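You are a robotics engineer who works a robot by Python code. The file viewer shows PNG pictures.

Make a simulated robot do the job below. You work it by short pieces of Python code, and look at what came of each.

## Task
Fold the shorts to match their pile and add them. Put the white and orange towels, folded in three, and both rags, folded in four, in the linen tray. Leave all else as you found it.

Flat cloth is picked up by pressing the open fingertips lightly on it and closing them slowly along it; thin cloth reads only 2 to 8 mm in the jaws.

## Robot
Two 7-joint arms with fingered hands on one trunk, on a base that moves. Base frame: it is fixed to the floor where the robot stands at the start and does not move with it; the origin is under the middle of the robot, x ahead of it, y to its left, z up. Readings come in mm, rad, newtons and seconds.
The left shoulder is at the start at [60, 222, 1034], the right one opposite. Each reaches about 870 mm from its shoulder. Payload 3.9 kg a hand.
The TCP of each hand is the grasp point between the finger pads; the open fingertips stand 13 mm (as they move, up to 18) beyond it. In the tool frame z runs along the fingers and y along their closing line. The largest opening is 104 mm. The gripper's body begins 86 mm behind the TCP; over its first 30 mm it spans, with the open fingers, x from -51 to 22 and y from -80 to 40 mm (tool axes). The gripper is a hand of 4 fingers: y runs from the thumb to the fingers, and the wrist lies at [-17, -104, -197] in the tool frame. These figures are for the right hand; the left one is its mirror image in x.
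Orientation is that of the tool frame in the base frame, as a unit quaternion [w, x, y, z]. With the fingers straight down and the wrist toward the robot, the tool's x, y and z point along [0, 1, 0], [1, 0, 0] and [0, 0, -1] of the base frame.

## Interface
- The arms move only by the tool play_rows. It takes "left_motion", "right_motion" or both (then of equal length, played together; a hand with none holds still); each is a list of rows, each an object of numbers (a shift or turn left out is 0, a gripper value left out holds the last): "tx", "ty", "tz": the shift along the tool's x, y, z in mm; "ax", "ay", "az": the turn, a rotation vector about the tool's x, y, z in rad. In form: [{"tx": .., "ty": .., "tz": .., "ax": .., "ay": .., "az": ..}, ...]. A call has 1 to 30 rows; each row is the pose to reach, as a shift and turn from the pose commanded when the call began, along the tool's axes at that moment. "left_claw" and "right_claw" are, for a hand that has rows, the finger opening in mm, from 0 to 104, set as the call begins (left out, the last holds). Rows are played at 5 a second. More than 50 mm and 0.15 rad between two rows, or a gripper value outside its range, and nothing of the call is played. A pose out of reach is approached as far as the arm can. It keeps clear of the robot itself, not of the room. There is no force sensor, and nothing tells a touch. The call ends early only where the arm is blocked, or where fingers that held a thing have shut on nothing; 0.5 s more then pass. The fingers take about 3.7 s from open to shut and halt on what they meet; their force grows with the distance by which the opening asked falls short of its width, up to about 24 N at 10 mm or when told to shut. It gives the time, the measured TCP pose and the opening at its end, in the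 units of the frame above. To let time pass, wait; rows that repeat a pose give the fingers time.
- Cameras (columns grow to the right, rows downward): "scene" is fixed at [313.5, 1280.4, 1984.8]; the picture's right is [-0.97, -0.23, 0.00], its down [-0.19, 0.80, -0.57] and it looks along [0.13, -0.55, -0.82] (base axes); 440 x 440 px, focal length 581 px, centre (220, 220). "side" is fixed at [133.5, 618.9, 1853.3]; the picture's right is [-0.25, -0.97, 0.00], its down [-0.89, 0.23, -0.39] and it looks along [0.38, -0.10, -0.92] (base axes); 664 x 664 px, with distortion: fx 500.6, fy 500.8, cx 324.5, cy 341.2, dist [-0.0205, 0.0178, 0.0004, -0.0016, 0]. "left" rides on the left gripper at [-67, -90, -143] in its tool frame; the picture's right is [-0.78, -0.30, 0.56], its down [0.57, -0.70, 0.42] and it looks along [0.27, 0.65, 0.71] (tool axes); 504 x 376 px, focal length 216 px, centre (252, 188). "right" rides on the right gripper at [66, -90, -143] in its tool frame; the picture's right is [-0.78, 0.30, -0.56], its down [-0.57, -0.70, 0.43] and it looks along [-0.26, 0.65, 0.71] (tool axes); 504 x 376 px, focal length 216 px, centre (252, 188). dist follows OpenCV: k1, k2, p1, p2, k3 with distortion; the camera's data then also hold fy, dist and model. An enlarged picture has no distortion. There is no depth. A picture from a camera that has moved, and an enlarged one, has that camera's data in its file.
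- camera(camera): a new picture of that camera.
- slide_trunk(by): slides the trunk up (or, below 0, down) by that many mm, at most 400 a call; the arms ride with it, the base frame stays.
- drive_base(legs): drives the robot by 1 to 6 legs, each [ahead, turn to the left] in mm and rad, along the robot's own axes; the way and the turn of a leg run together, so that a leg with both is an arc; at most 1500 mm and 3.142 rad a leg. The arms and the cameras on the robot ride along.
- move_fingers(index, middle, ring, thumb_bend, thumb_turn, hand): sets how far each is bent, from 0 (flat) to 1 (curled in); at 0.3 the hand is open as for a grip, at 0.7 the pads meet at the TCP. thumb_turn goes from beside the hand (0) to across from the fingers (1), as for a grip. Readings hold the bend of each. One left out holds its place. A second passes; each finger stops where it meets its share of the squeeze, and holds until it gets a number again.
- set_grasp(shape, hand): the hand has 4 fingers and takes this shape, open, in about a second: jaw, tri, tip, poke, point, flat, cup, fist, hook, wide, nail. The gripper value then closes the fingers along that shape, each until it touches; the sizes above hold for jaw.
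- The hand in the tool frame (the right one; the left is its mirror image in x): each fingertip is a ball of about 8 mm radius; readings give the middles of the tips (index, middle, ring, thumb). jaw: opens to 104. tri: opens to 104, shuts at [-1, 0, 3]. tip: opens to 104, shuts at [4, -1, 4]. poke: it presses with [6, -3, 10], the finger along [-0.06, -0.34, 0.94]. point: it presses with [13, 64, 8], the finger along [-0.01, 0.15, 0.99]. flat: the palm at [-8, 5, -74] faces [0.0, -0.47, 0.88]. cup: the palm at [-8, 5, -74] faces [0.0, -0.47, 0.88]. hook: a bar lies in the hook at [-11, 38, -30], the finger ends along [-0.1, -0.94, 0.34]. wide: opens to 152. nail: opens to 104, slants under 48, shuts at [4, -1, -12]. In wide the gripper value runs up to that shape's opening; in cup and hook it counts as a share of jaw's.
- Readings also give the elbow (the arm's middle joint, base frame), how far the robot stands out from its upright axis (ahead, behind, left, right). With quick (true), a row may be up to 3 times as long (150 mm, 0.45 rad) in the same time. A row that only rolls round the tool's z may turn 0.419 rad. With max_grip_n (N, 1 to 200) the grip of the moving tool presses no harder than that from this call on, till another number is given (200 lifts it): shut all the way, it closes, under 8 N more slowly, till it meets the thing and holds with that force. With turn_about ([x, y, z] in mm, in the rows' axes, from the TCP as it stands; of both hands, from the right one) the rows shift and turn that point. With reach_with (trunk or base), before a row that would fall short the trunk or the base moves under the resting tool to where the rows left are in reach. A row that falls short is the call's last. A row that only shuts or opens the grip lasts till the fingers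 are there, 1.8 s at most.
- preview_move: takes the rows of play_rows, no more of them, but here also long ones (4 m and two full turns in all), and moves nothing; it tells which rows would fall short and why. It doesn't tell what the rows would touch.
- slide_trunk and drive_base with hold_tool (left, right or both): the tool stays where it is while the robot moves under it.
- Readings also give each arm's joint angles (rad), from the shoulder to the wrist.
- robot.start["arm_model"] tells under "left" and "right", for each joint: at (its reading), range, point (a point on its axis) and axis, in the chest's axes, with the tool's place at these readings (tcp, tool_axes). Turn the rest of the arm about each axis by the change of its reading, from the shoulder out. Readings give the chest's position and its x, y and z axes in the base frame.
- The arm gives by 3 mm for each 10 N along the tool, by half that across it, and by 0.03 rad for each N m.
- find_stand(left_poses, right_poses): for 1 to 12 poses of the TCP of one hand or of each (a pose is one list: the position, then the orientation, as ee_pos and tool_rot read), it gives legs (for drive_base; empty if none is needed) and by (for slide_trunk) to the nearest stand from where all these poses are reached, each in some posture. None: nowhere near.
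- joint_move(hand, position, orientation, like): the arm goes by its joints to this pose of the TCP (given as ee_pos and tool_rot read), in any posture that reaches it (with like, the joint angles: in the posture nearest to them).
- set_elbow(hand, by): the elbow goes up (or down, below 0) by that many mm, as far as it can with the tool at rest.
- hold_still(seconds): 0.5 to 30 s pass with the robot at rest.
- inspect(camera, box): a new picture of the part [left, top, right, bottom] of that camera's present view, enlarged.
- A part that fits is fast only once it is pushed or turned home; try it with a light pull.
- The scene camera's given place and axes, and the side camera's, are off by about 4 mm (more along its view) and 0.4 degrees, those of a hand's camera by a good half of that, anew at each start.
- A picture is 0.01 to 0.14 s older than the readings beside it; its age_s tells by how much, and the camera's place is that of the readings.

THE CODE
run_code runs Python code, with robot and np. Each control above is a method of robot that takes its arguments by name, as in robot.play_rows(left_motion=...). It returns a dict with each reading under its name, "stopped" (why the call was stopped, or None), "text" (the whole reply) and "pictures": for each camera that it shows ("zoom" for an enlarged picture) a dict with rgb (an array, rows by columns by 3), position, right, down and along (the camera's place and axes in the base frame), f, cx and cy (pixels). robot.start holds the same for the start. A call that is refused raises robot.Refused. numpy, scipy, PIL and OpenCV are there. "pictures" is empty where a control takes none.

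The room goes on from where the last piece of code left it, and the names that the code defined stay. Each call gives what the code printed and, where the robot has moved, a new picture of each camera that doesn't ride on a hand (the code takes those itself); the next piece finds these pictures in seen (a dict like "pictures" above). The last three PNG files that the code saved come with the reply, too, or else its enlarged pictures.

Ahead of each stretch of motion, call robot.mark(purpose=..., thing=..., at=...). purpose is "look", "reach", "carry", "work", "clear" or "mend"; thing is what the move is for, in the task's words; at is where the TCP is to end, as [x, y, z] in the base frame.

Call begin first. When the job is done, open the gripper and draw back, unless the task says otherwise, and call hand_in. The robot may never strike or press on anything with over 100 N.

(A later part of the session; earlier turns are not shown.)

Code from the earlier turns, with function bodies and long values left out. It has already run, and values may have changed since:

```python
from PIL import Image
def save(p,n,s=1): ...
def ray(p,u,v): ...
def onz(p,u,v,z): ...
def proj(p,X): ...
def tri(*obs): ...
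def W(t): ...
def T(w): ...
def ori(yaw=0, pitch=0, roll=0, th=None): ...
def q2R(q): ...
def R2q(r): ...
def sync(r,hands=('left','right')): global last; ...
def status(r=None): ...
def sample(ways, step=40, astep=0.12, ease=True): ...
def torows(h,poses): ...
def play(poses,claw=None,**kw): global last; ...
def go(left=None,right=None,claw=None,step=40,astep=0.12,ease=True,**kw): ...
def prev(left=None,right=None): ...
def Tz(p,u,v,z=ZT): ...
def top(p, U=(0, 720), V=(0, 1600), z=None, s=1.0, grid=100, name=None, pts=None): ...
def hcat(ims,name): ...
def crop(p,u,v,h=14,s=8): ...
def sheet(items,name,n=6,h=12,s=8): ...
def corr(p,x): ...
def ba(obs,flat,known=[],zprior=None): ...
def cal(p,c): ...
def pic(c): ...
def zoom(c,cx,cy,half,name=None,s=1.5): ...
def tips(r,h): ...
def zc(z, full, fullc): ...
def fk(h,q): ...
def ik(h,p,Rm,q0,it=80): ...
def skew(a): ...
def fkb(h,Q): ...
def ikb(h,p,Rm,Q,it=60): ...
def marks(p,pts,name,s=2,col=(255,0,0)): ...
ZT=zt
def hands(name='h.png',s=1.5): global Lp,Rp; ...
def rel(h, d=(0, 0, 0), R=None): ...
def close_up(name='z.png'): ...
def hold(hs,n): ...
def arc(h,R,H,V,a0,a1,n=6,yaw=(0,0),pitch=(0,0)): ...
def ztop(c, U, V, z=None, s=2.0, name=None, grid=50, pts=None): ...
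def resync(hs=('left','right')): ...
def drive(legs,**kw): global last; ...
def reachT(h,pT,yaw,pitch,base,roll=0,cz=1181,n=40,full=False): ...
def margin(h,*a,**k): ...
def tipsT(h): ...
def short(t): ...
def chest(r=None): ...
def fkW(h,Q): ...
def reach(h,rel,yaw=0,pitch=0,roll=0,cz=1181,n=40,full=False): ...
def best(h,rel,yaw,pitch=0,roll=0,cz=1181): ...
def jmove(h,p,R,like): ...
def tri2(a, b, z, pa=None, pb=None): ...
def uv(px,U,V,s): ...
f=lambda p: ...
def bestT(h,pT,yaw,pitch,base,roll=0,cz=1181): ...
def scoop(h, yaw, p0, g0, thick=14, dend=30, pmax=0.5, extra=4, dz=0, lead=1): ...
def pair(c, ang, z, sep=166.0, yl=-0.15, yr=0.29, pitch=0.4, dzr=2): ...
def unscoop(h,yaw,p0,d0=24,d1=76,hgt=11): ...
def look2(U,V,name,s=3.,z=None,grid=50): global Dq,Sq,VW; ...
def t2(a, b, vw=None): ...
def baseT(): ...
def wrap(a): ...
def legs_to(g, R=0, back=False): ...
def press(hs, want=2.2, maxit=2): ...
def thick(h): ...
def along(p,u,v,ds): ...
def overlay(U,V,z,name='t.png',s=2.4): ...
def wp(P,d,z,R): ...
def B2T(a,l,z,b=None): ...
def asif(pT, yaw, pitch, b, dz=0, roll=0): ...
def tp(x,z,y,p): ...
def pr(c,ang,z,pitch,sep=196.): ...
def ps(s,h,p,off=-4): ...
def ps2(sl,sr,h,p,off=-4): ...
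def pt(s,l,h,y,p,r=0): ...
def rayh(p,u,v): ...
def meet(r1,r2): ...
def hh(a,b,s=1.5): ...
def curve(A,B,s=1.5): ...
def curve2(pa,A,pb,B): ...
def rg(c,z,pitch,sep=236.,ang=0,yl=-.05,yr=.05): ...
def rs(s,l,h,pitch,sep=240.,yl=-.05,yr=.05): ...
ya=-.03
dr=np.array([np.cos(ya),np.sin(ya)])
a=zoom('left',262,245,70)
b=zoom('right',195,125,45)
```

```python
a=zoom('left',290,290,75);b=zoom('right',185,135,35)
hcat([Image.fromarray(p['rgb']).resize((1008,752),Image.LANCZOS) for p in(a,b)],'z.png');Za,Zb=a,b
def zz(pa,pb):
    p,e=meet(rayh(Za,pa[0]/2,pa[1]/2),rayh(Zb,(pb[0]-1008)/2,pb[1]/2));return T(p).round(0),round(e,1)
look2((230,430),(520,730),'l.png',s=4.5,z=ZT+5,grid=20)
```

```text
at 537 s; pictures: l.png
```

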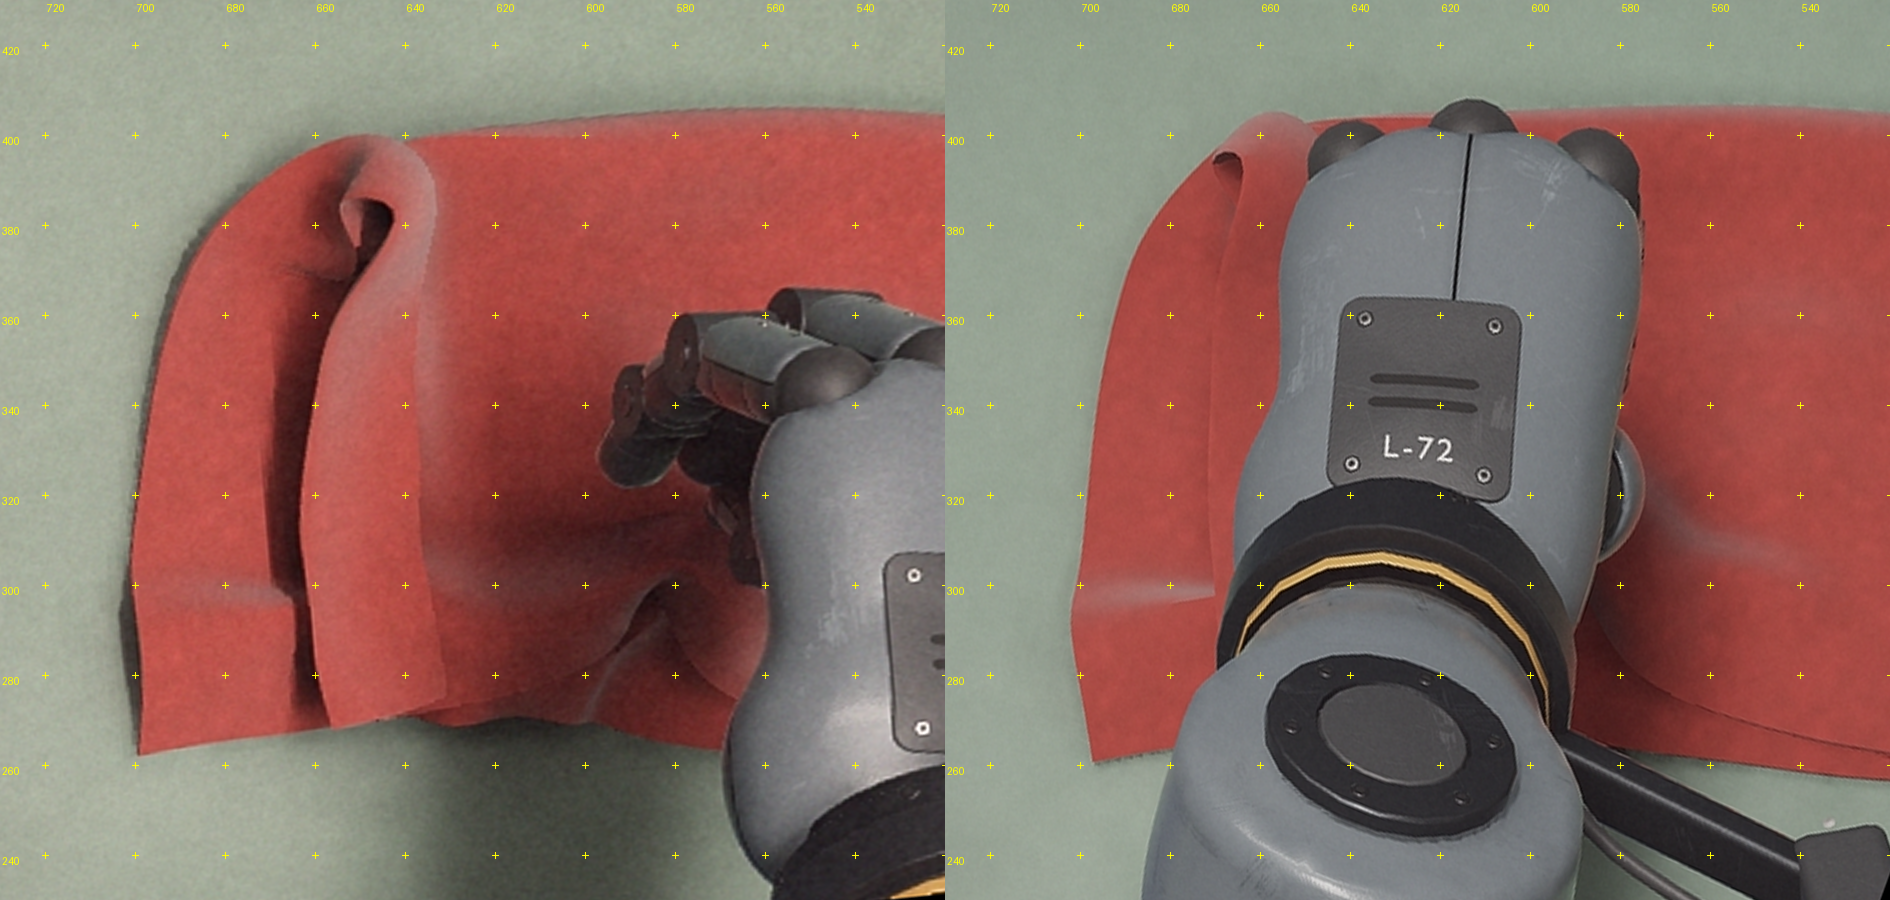

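View /workdir/runs/start0/z.png

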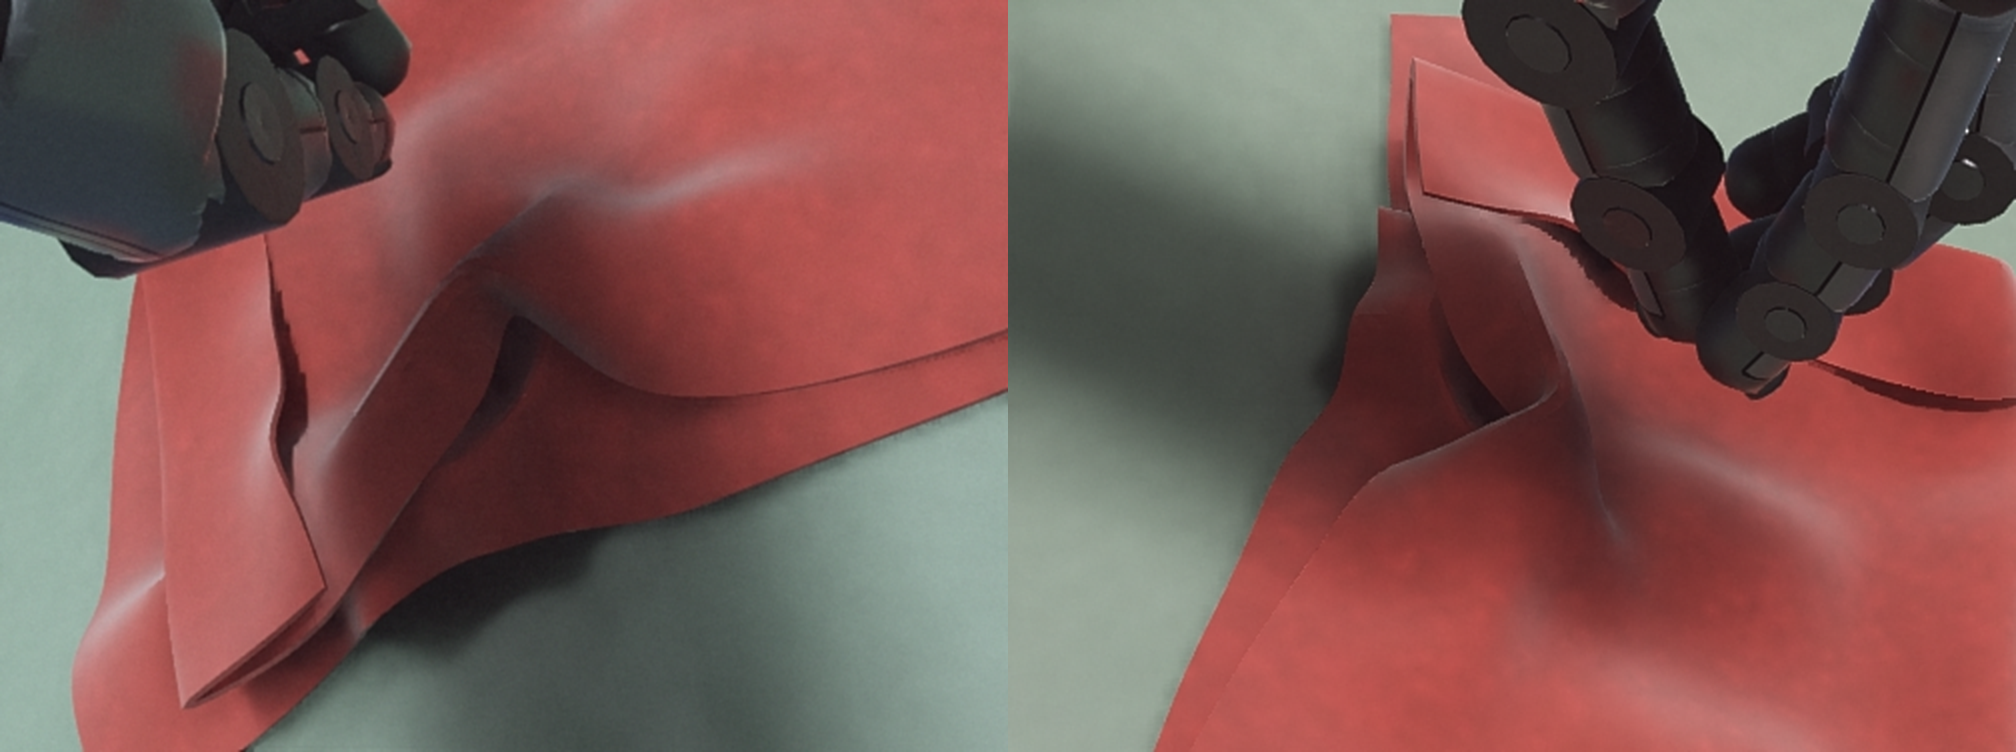

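```python
for n,pa,pb in [('hood top',(470,268),(1558,370)),('notch',(520,318),(1508,415)),('hinge end',(187,705),(1413,60)),('flap corner',(325,587),(1424,193)),('lower bump',(360,635),(1380,208)),('lower2',(450,570),(1352,315)),('ridge left',(335,440),(1520,245)),('edge right',(680,395),(1390,468)),('flap bump',(275,430),(1555,220))]:
    print(n,zz(pa,pb))
```

```text
hood top (array([307., 599., 842.]), np.float64(11.7))
notch (array([303., 598., 829.]), np.float64(11.4))
hinge end (array([276., 686., 821.]), np.float64(8.2))
flap corner (array([283., 654., 820.]), np.float64(9.1))
lower bump (array([277., 653., 813.]), np.float64(9.6))
lower2 (array([280., 633., 807.]), np.float64(4.0))
ridge left (array([300., 640., 829.]), np.float64(9.2))
edge right (array([284., 581., 822.]), np.float64(17.4))
flap bump (array([306., 651., 831.]), np.float64(6.0))
at 537 s; pictures: none, as the robot has not moved
```

```python
U_,V_,s_,z_,w_,Sq_,Dq_=VW
def ls(pa,ps):
    u,v=uv(ps,U_,V_,s_);o=np.array(Sq_['position'],float);d=W([u,v,z_])-o
    p,e=meet(rayh(Za,pa[0]/2,pa[1]/2),(o,d/np.linalg.norm(d)));return T(p).round(0),round(e,1)
for n,pa,ps in [('hood top',(470,268),(662,578)),('notch',(520,318),(665,612)),('hinge end',(187,705),(331,728)),('flap corner',(325,587),(445,695)),('lower2',(450,570),(590,722)),('lower left bump',(80,660),(135,620)),('ridge left',(335,440),(500,625))]:
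    print(n,ls(pa,ps))
```

```text
hood top (array([298., 593., 846.]), np.float64(1.6))
notch (array([291., 589., 839.]), np.float64(3.5))
hinge end (array([264., 663., 841.]), np.float64(5.2))
flap corner (array([272., 637., 837.]), np.float64(5.8))
lower2 (array([263., 610., 844.]), np.float64(10.5))
lower left bump (array([289., 701., 827.]), np.float64(5.9))
ridge left (array([288., 627., 843.]), np.float64(3.3))
at 537 s; pictures: none, as the robot has not moved
```

```python
ya=.08;E0=np.array([262.,688.]);dr=np.array([np.cos(ya),np.sin(ya)]);nr=np.array([-dr[1],dr[0]])
robot.mark(purpose='mend',thing='red rag',at=list(map(float,pt(21,0,10,ya,0)[0])))
S=sample(dict(left=[pt(35,-40,62,0,.2),pt(21,0,50,ya,.05),pt(21,0,36,ya,0)]),20,.07,True)
t=short(prev(S['left'],None));print(len(S['left']),t)
print(short(prev([pt(21,0,10,ya,0),(W([290,690,1050]),ori(0,.1)),(W([300,690,1230]),ori(0,.25))],None)))
if t.startswith('every'):
    play(S,claw=dict(left=46));status();print(tipsT('left'));hands()
    overlay((230,400),(600,760),ZT+1,'t.png',5)
```

```text
8 every row is in reach
every row is in reach
left T [283.7 690.2 856.4] err [ 0.6  0.6 -1.9] rot err 0.006 gap 45.3 elb [  42. 1012. 1132.] q [ 1.12  0.93 -1.52  2.06  0.51 -1.25  1.69]
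right T [334.6 365.9 998.5] err [-0.5  0.9 -1.5] rot err 0.005 gap 45.8 elb [ -21.  146. 1132.] q [ 0.69  1.23 -0.44  1.74  1.82 -1.26 -0.65]
base [-259.  610.] 0.033 chest z 1181.0 t 539.3 stopped None
[[316. 683. 852.]
 [314. 703. 853.]
 [313. 725. 857.]
 [252. 688. 853.]]
at 539 s; pictures: scene, side, h.png, t.png
```

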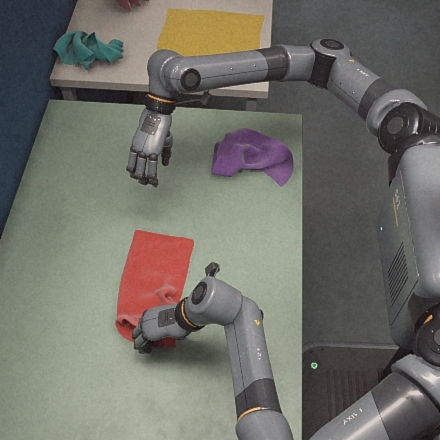

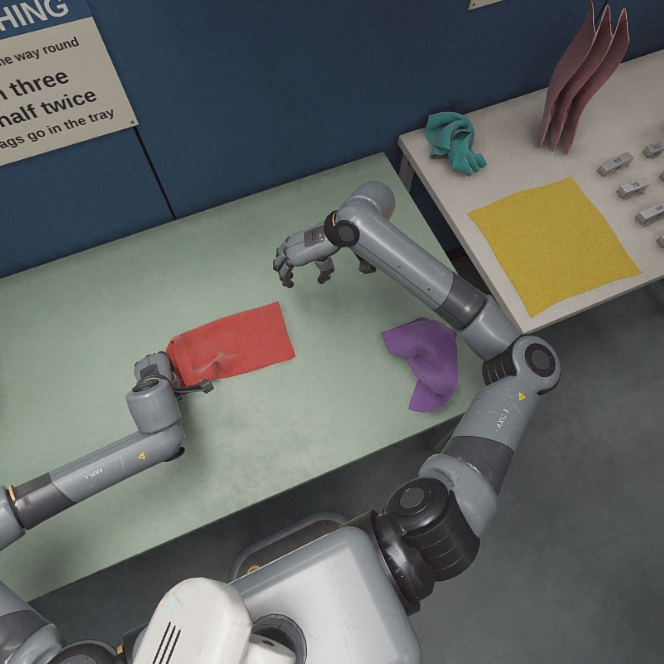

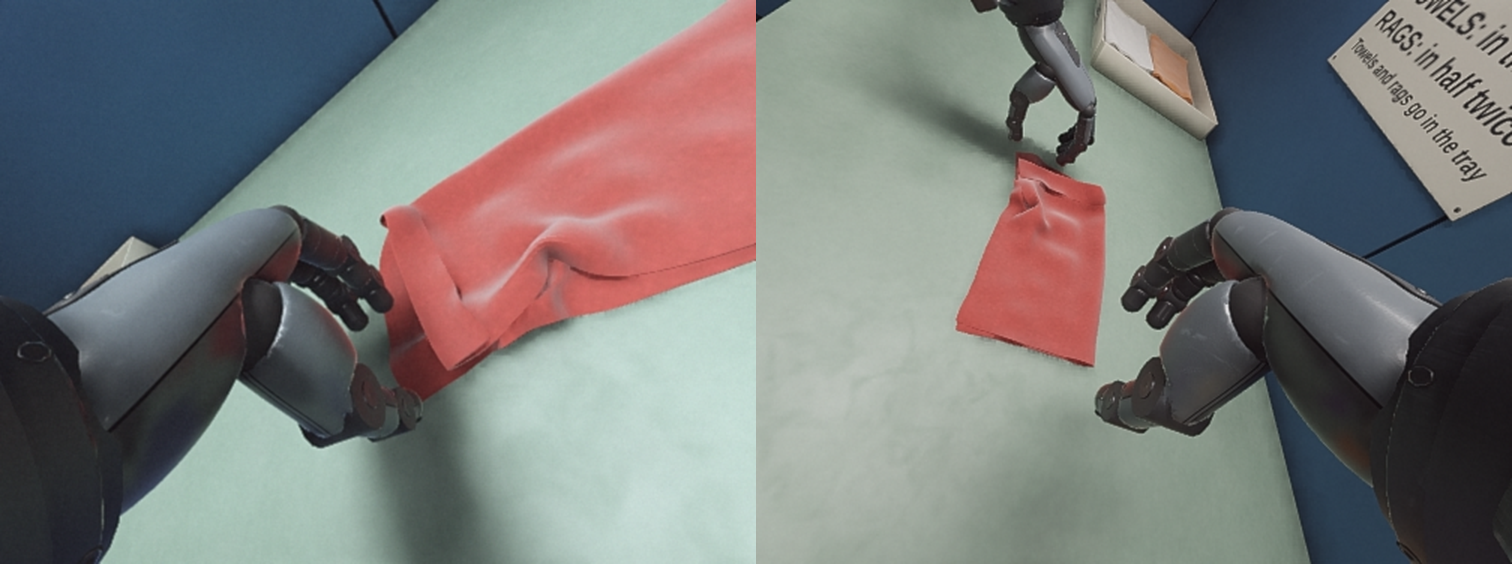

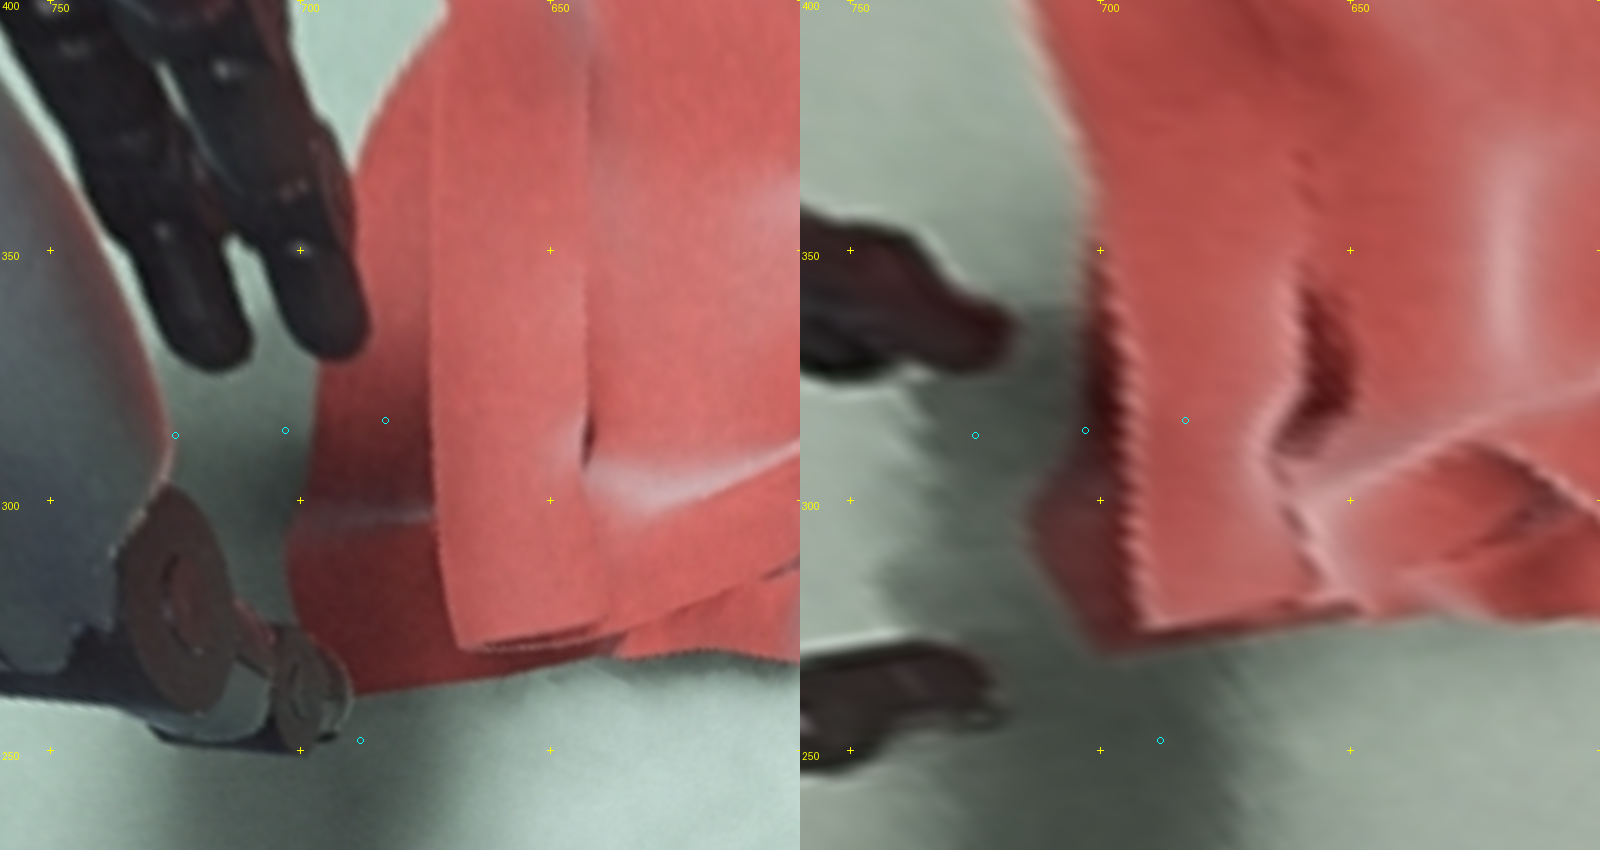

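```python
go(left=[pt(21,-3,20,ya,0),pt(21,-3,9,ya,0)],step=9)
press(['left'],2.2,3);print(tipsT('left'))
play(hold(['left'],10),claw=dict(left=0))
print(tipsT('left'),thick('left'))
go(left=[pt(22,-3,40,ya,0.05)],step=10)
status();print(thick('left'))
a=zoom('left',272,240,70);b=zoom('right',185,115,35)
hcat([Image.fromarray(p['rgb']).resize((1008,752),Image.LANCZOS) for p in(a,b)],'z.png')
```

```text
give {'left': np.float64(2.8)} z {'left': 830.4}
[[317. 679. 826.]
 [315. 700. 827.]
 [314. 721. 831.]
 [253. 684. 827.]]
[[289. 679. 826.]
 [286. 696. 826.]
 [282. 714. 829.]
 [273. 685. 829.]] [2.8 3.6]
left T [284.9 686.9 860.1] err [ 0.7  0.2 -2.2] rot err 0.009 gap 0.0 elb [  41. 1012. 1130.] q [ 1.11  0.93 -1.53  2.07  0.44 -1.26  1.72]
right T [335.1 365.7 998.1] err [-0.   0.7 -1.9] rot err 0.005 gap 45.8 elb [ -21.  146. 1132.] q [ 0.69  1.23 -0.44  1.74  1.82 -1.26 -0.65]
base [-259.  610.] 0.033 chest z 1181.4 t 546.8 stopped None
[1.5 2.2]
at 548 s; pictures: scene, side
```

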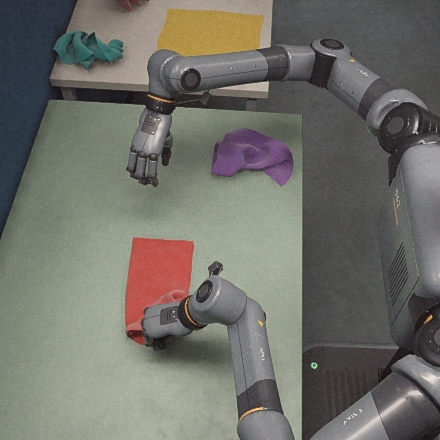

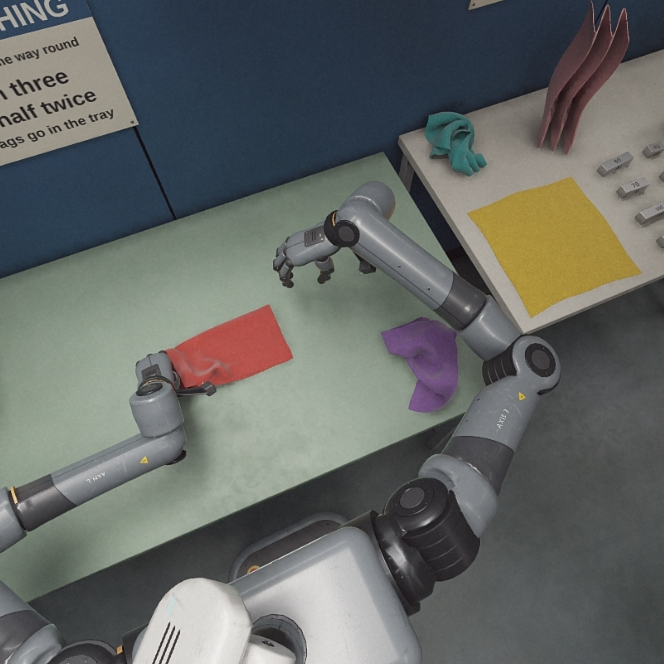

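View /workdir/runs/start0/z.png

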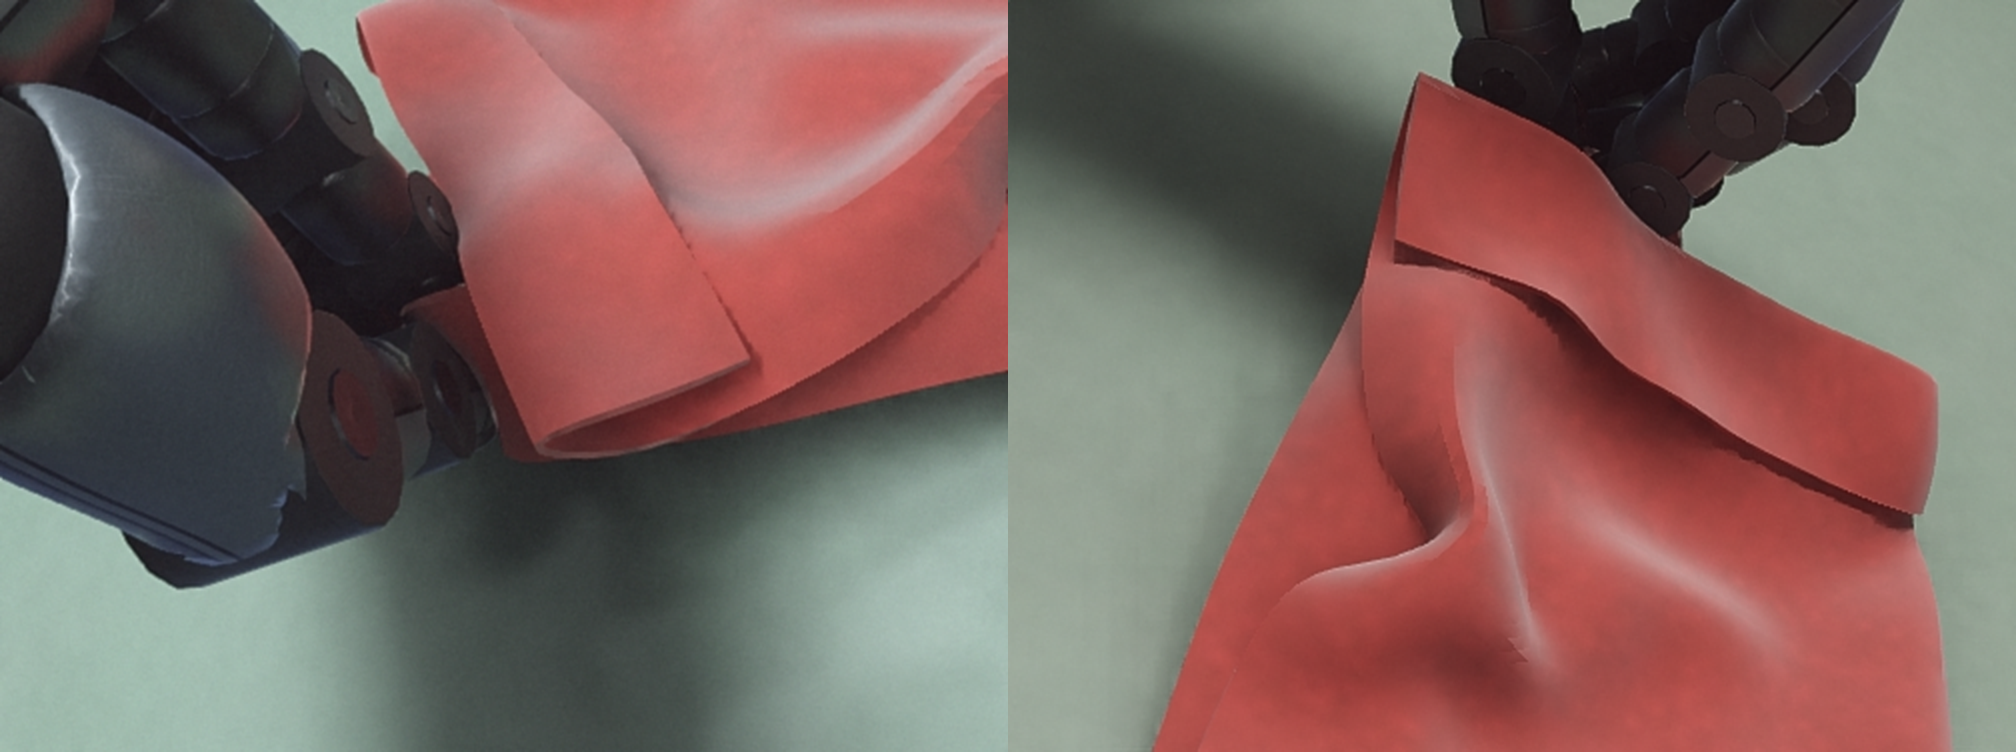

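```python
Lt=(W([320,670,1085]),ori(0,.05))
robot.mark(purpose='mend',thing='red rag',at=list(map(float,Lt[0])))
go(left=[(W([300,670,950]),ori(0.03,.05)),Lt],step=30)
status();print(thick('left'));hands()
Zs=zoom('side',210,330,100);Zb=zoom('scene',150,270,90)
hcat([Image.fromarray(Zs['rgb']).resize((800,800)),Image.fromarray(Zb['rgb']).resize((800,800))],'a.png')
```

```text
left T [ 320.7  671.2 1083.4] err [ 0.5  1.3 -1.6] rot err 0.004 gap 0.0 elb [  54. 1004. 1237.] q [ 1.48  1.02 -1.23  2.09  1.02 -1.41  1.4 ]
right T [335.1 365.9 998.1] err [-0.   0.9 -1.9] rot err 0.005 gap 45.8 elb [ -21.  146. 1131.] q [ 0.69  1.23 -0.44  1.74  1.82 -1.26 -0.65]
base [-259.  610.] 0.033 chest z 1180.5 t 549.8 stopped None
[1.5 2.2]
at 552 s; pictures: scene, side, h.png, a.png
```

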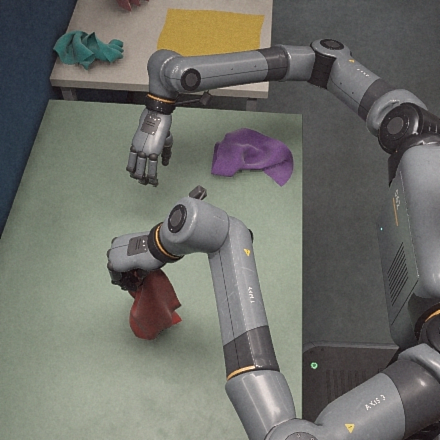

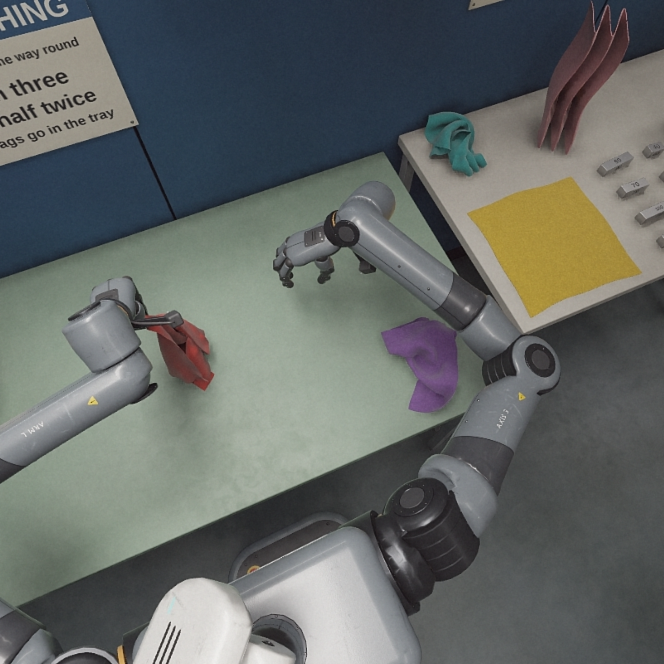

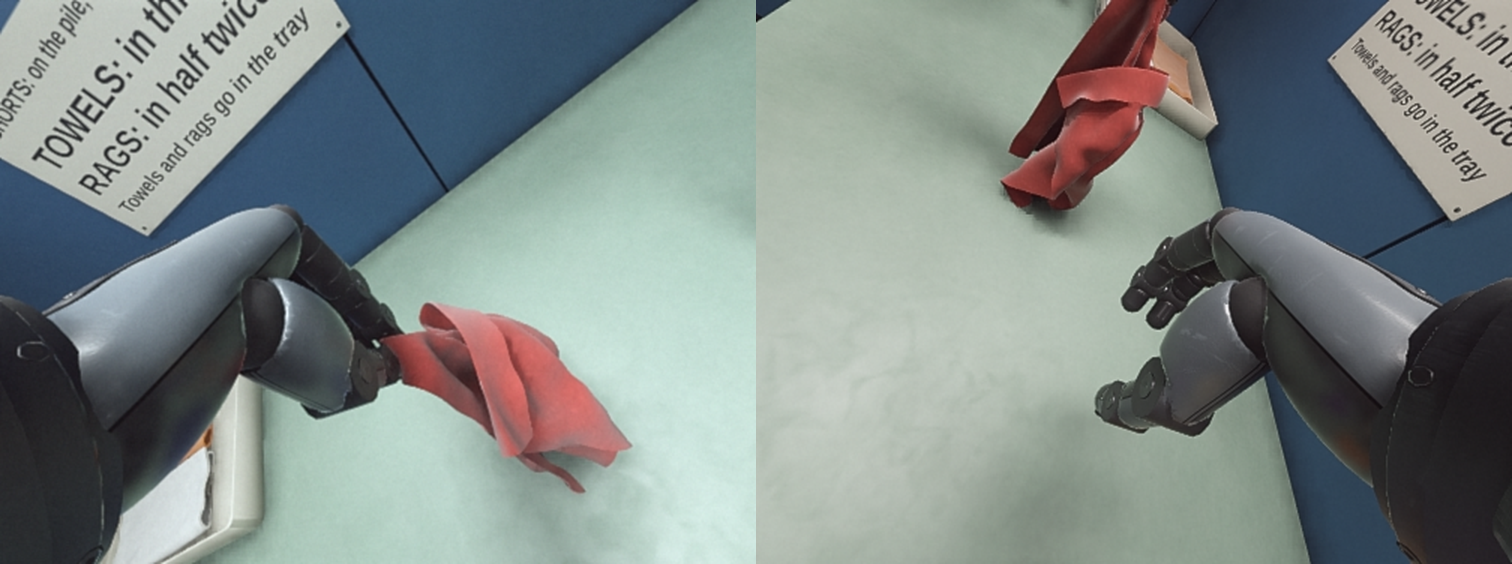

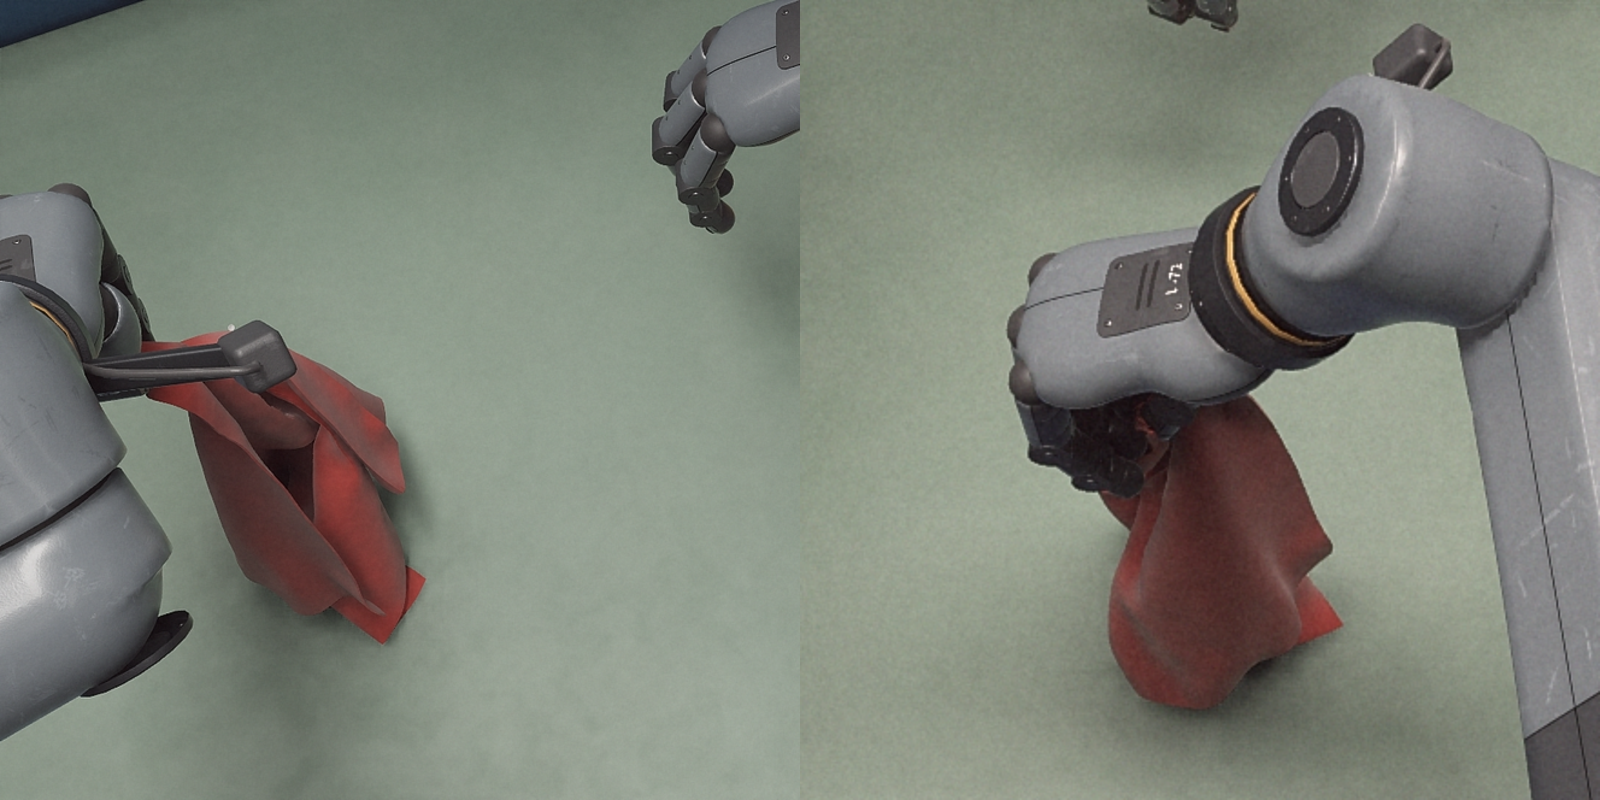

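```python
a=zoom('left',340,265,80);b=zoom('right',225,75,75)
hcat([Image.fromarray(p['rgb']).resize((1008,752),Image.LANCZOS) for p in(a,b)],'z.png');Za,Zb=a,b
print(hh((583,490),(1010,152)),hh((632,447),(1003,182)),hh((520,455),(1060,103)))
```

```text
(array([252., 639., 866.]), np.float64(12.0)) (array([259., 588., 866.]), np.float64(1.1)) (array([280., 657., 942.]), np.float64(12.2))
at 555 s; pictures: none, as the robot has not moved
```

View /workdir/runs/start0/z.png

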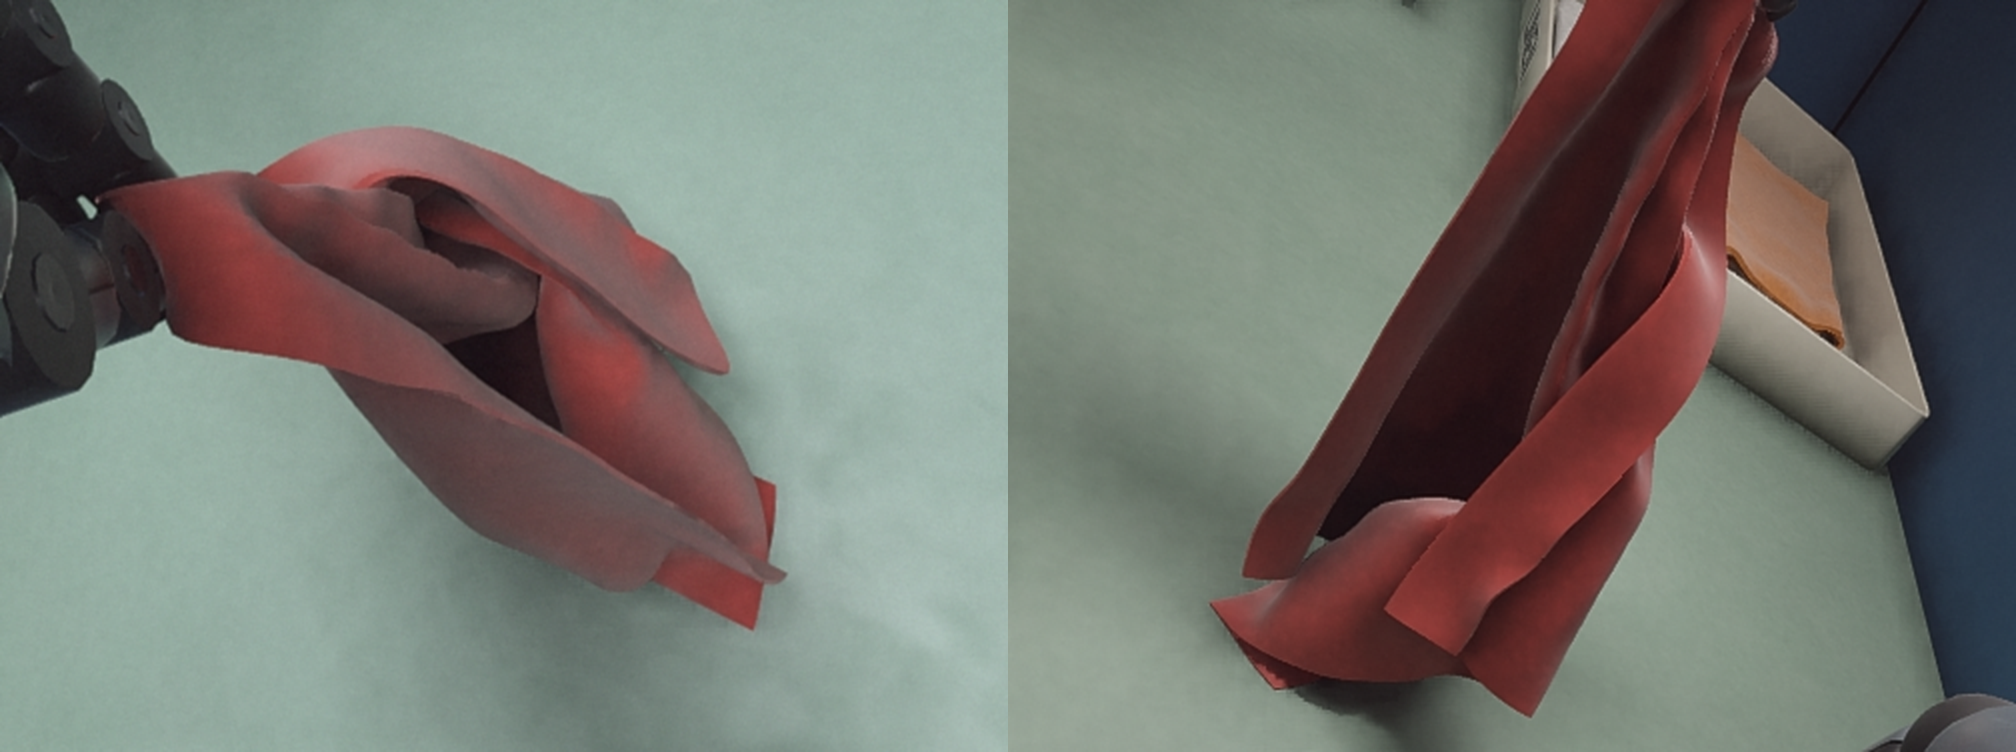

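```python
hands()
a=zoom('left',340,265,80);b=zoom('right',215,95,75)
hcat([Image.fromarray(p['rgb']).resize((1008,752),Image.LANCZOS) for p in(a,b)],'z.png');Za,Zb=a,b
look2((200,420),(530,760),'l.png',s=4,z=ZT+30,grid=20)
```

```text
at 555 s; pictures: h.png, l.png
```

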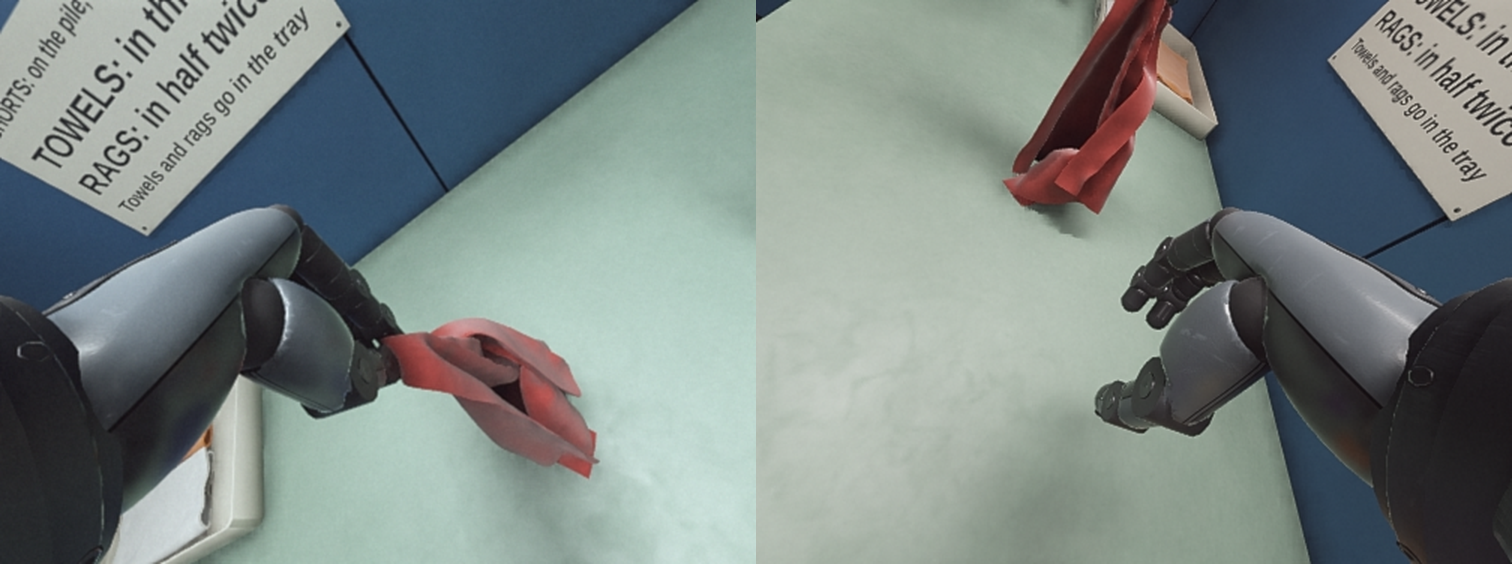

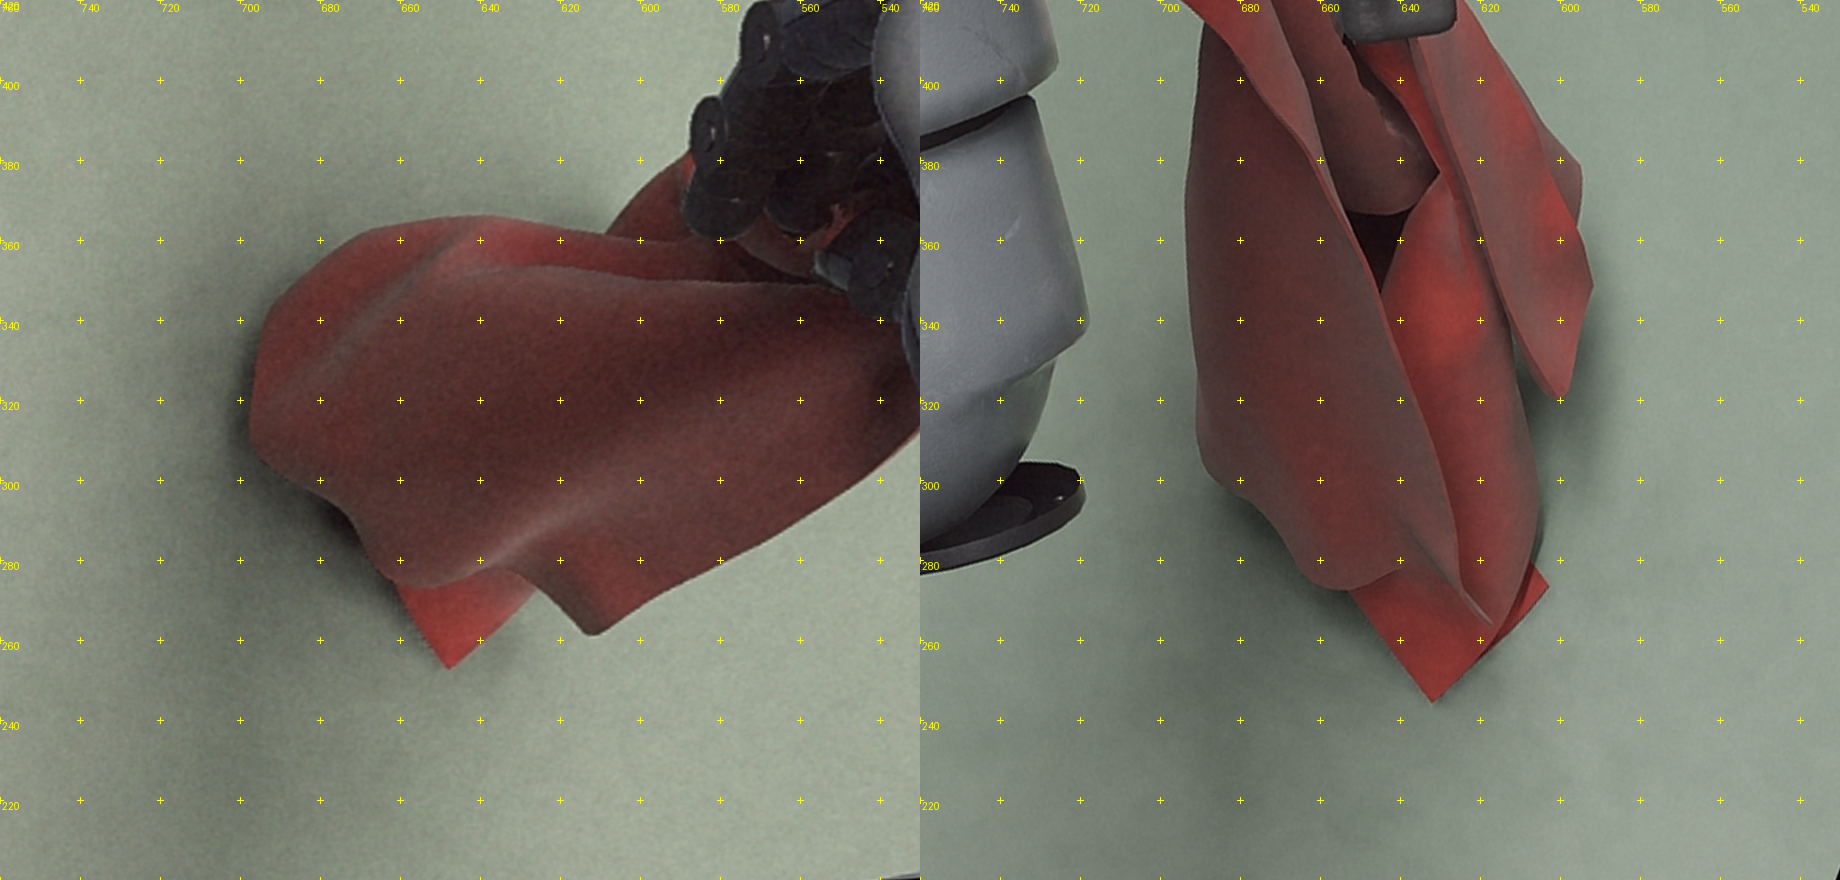

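View /workdir/runs/start0/z.png

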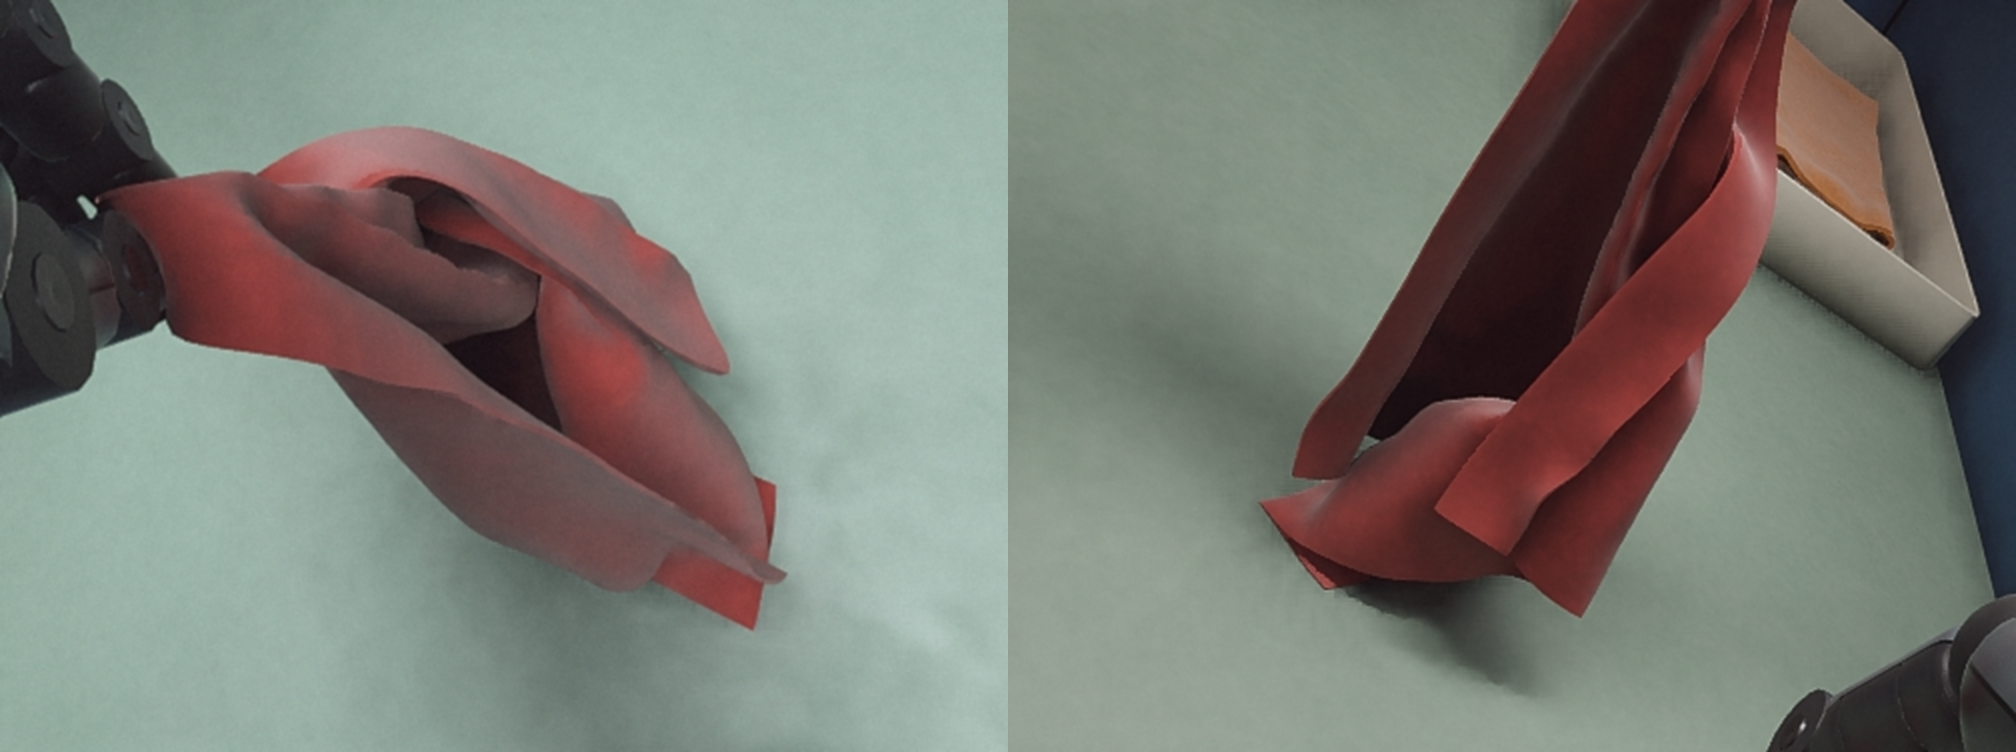

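```python
Lt=(W([330,680,1235]),ori(0.25,.15))
S=sample(dict(left=[Lt]),30,.08,True);t=short(prev(S['left'],None));print(t)
if t.startswith('every'):
    robot.mark(purpose='mend',thing='red rag',at=list(map(float,Lt[0])))
    play(S);last=robot.hold_still(seconds=1.5)
    status();print(thick('left'));hands()
    Zs=zoom('side',190,320,110);Zb=zoom('scene',140,250,100)
    hcat([Image.fromarray(Zs['rgb']).resize((800,800)),Image.fromarray(Zb['rgb']).resize((800,800))],'a.png')
```

```text
every row is in reach
left T [ 330.1  682.2 1233.2] err [-0.2  2.2 -1.8] rot err 0.008 gap 0.0 elb [  59.  971. 1299.] q [ 1.72  0.96 -1.11  1.92  1.16 -1.71  1.47]
right T [335.1 365.7 997.9] err [-0.   0.7 -2.1] rot err 0.005 gap 45.8 elb [ -22.  146. 1132.] q [ 0.68  1.23 -0.44  1.74  1.82 -1.26 -0.65]
base [-259.  610.] 0.033 chest z 1181.8 t 558.5 stopped None
[1.5 2.6]
at 560 s; pictures: scene, side, h.png, a.png
```

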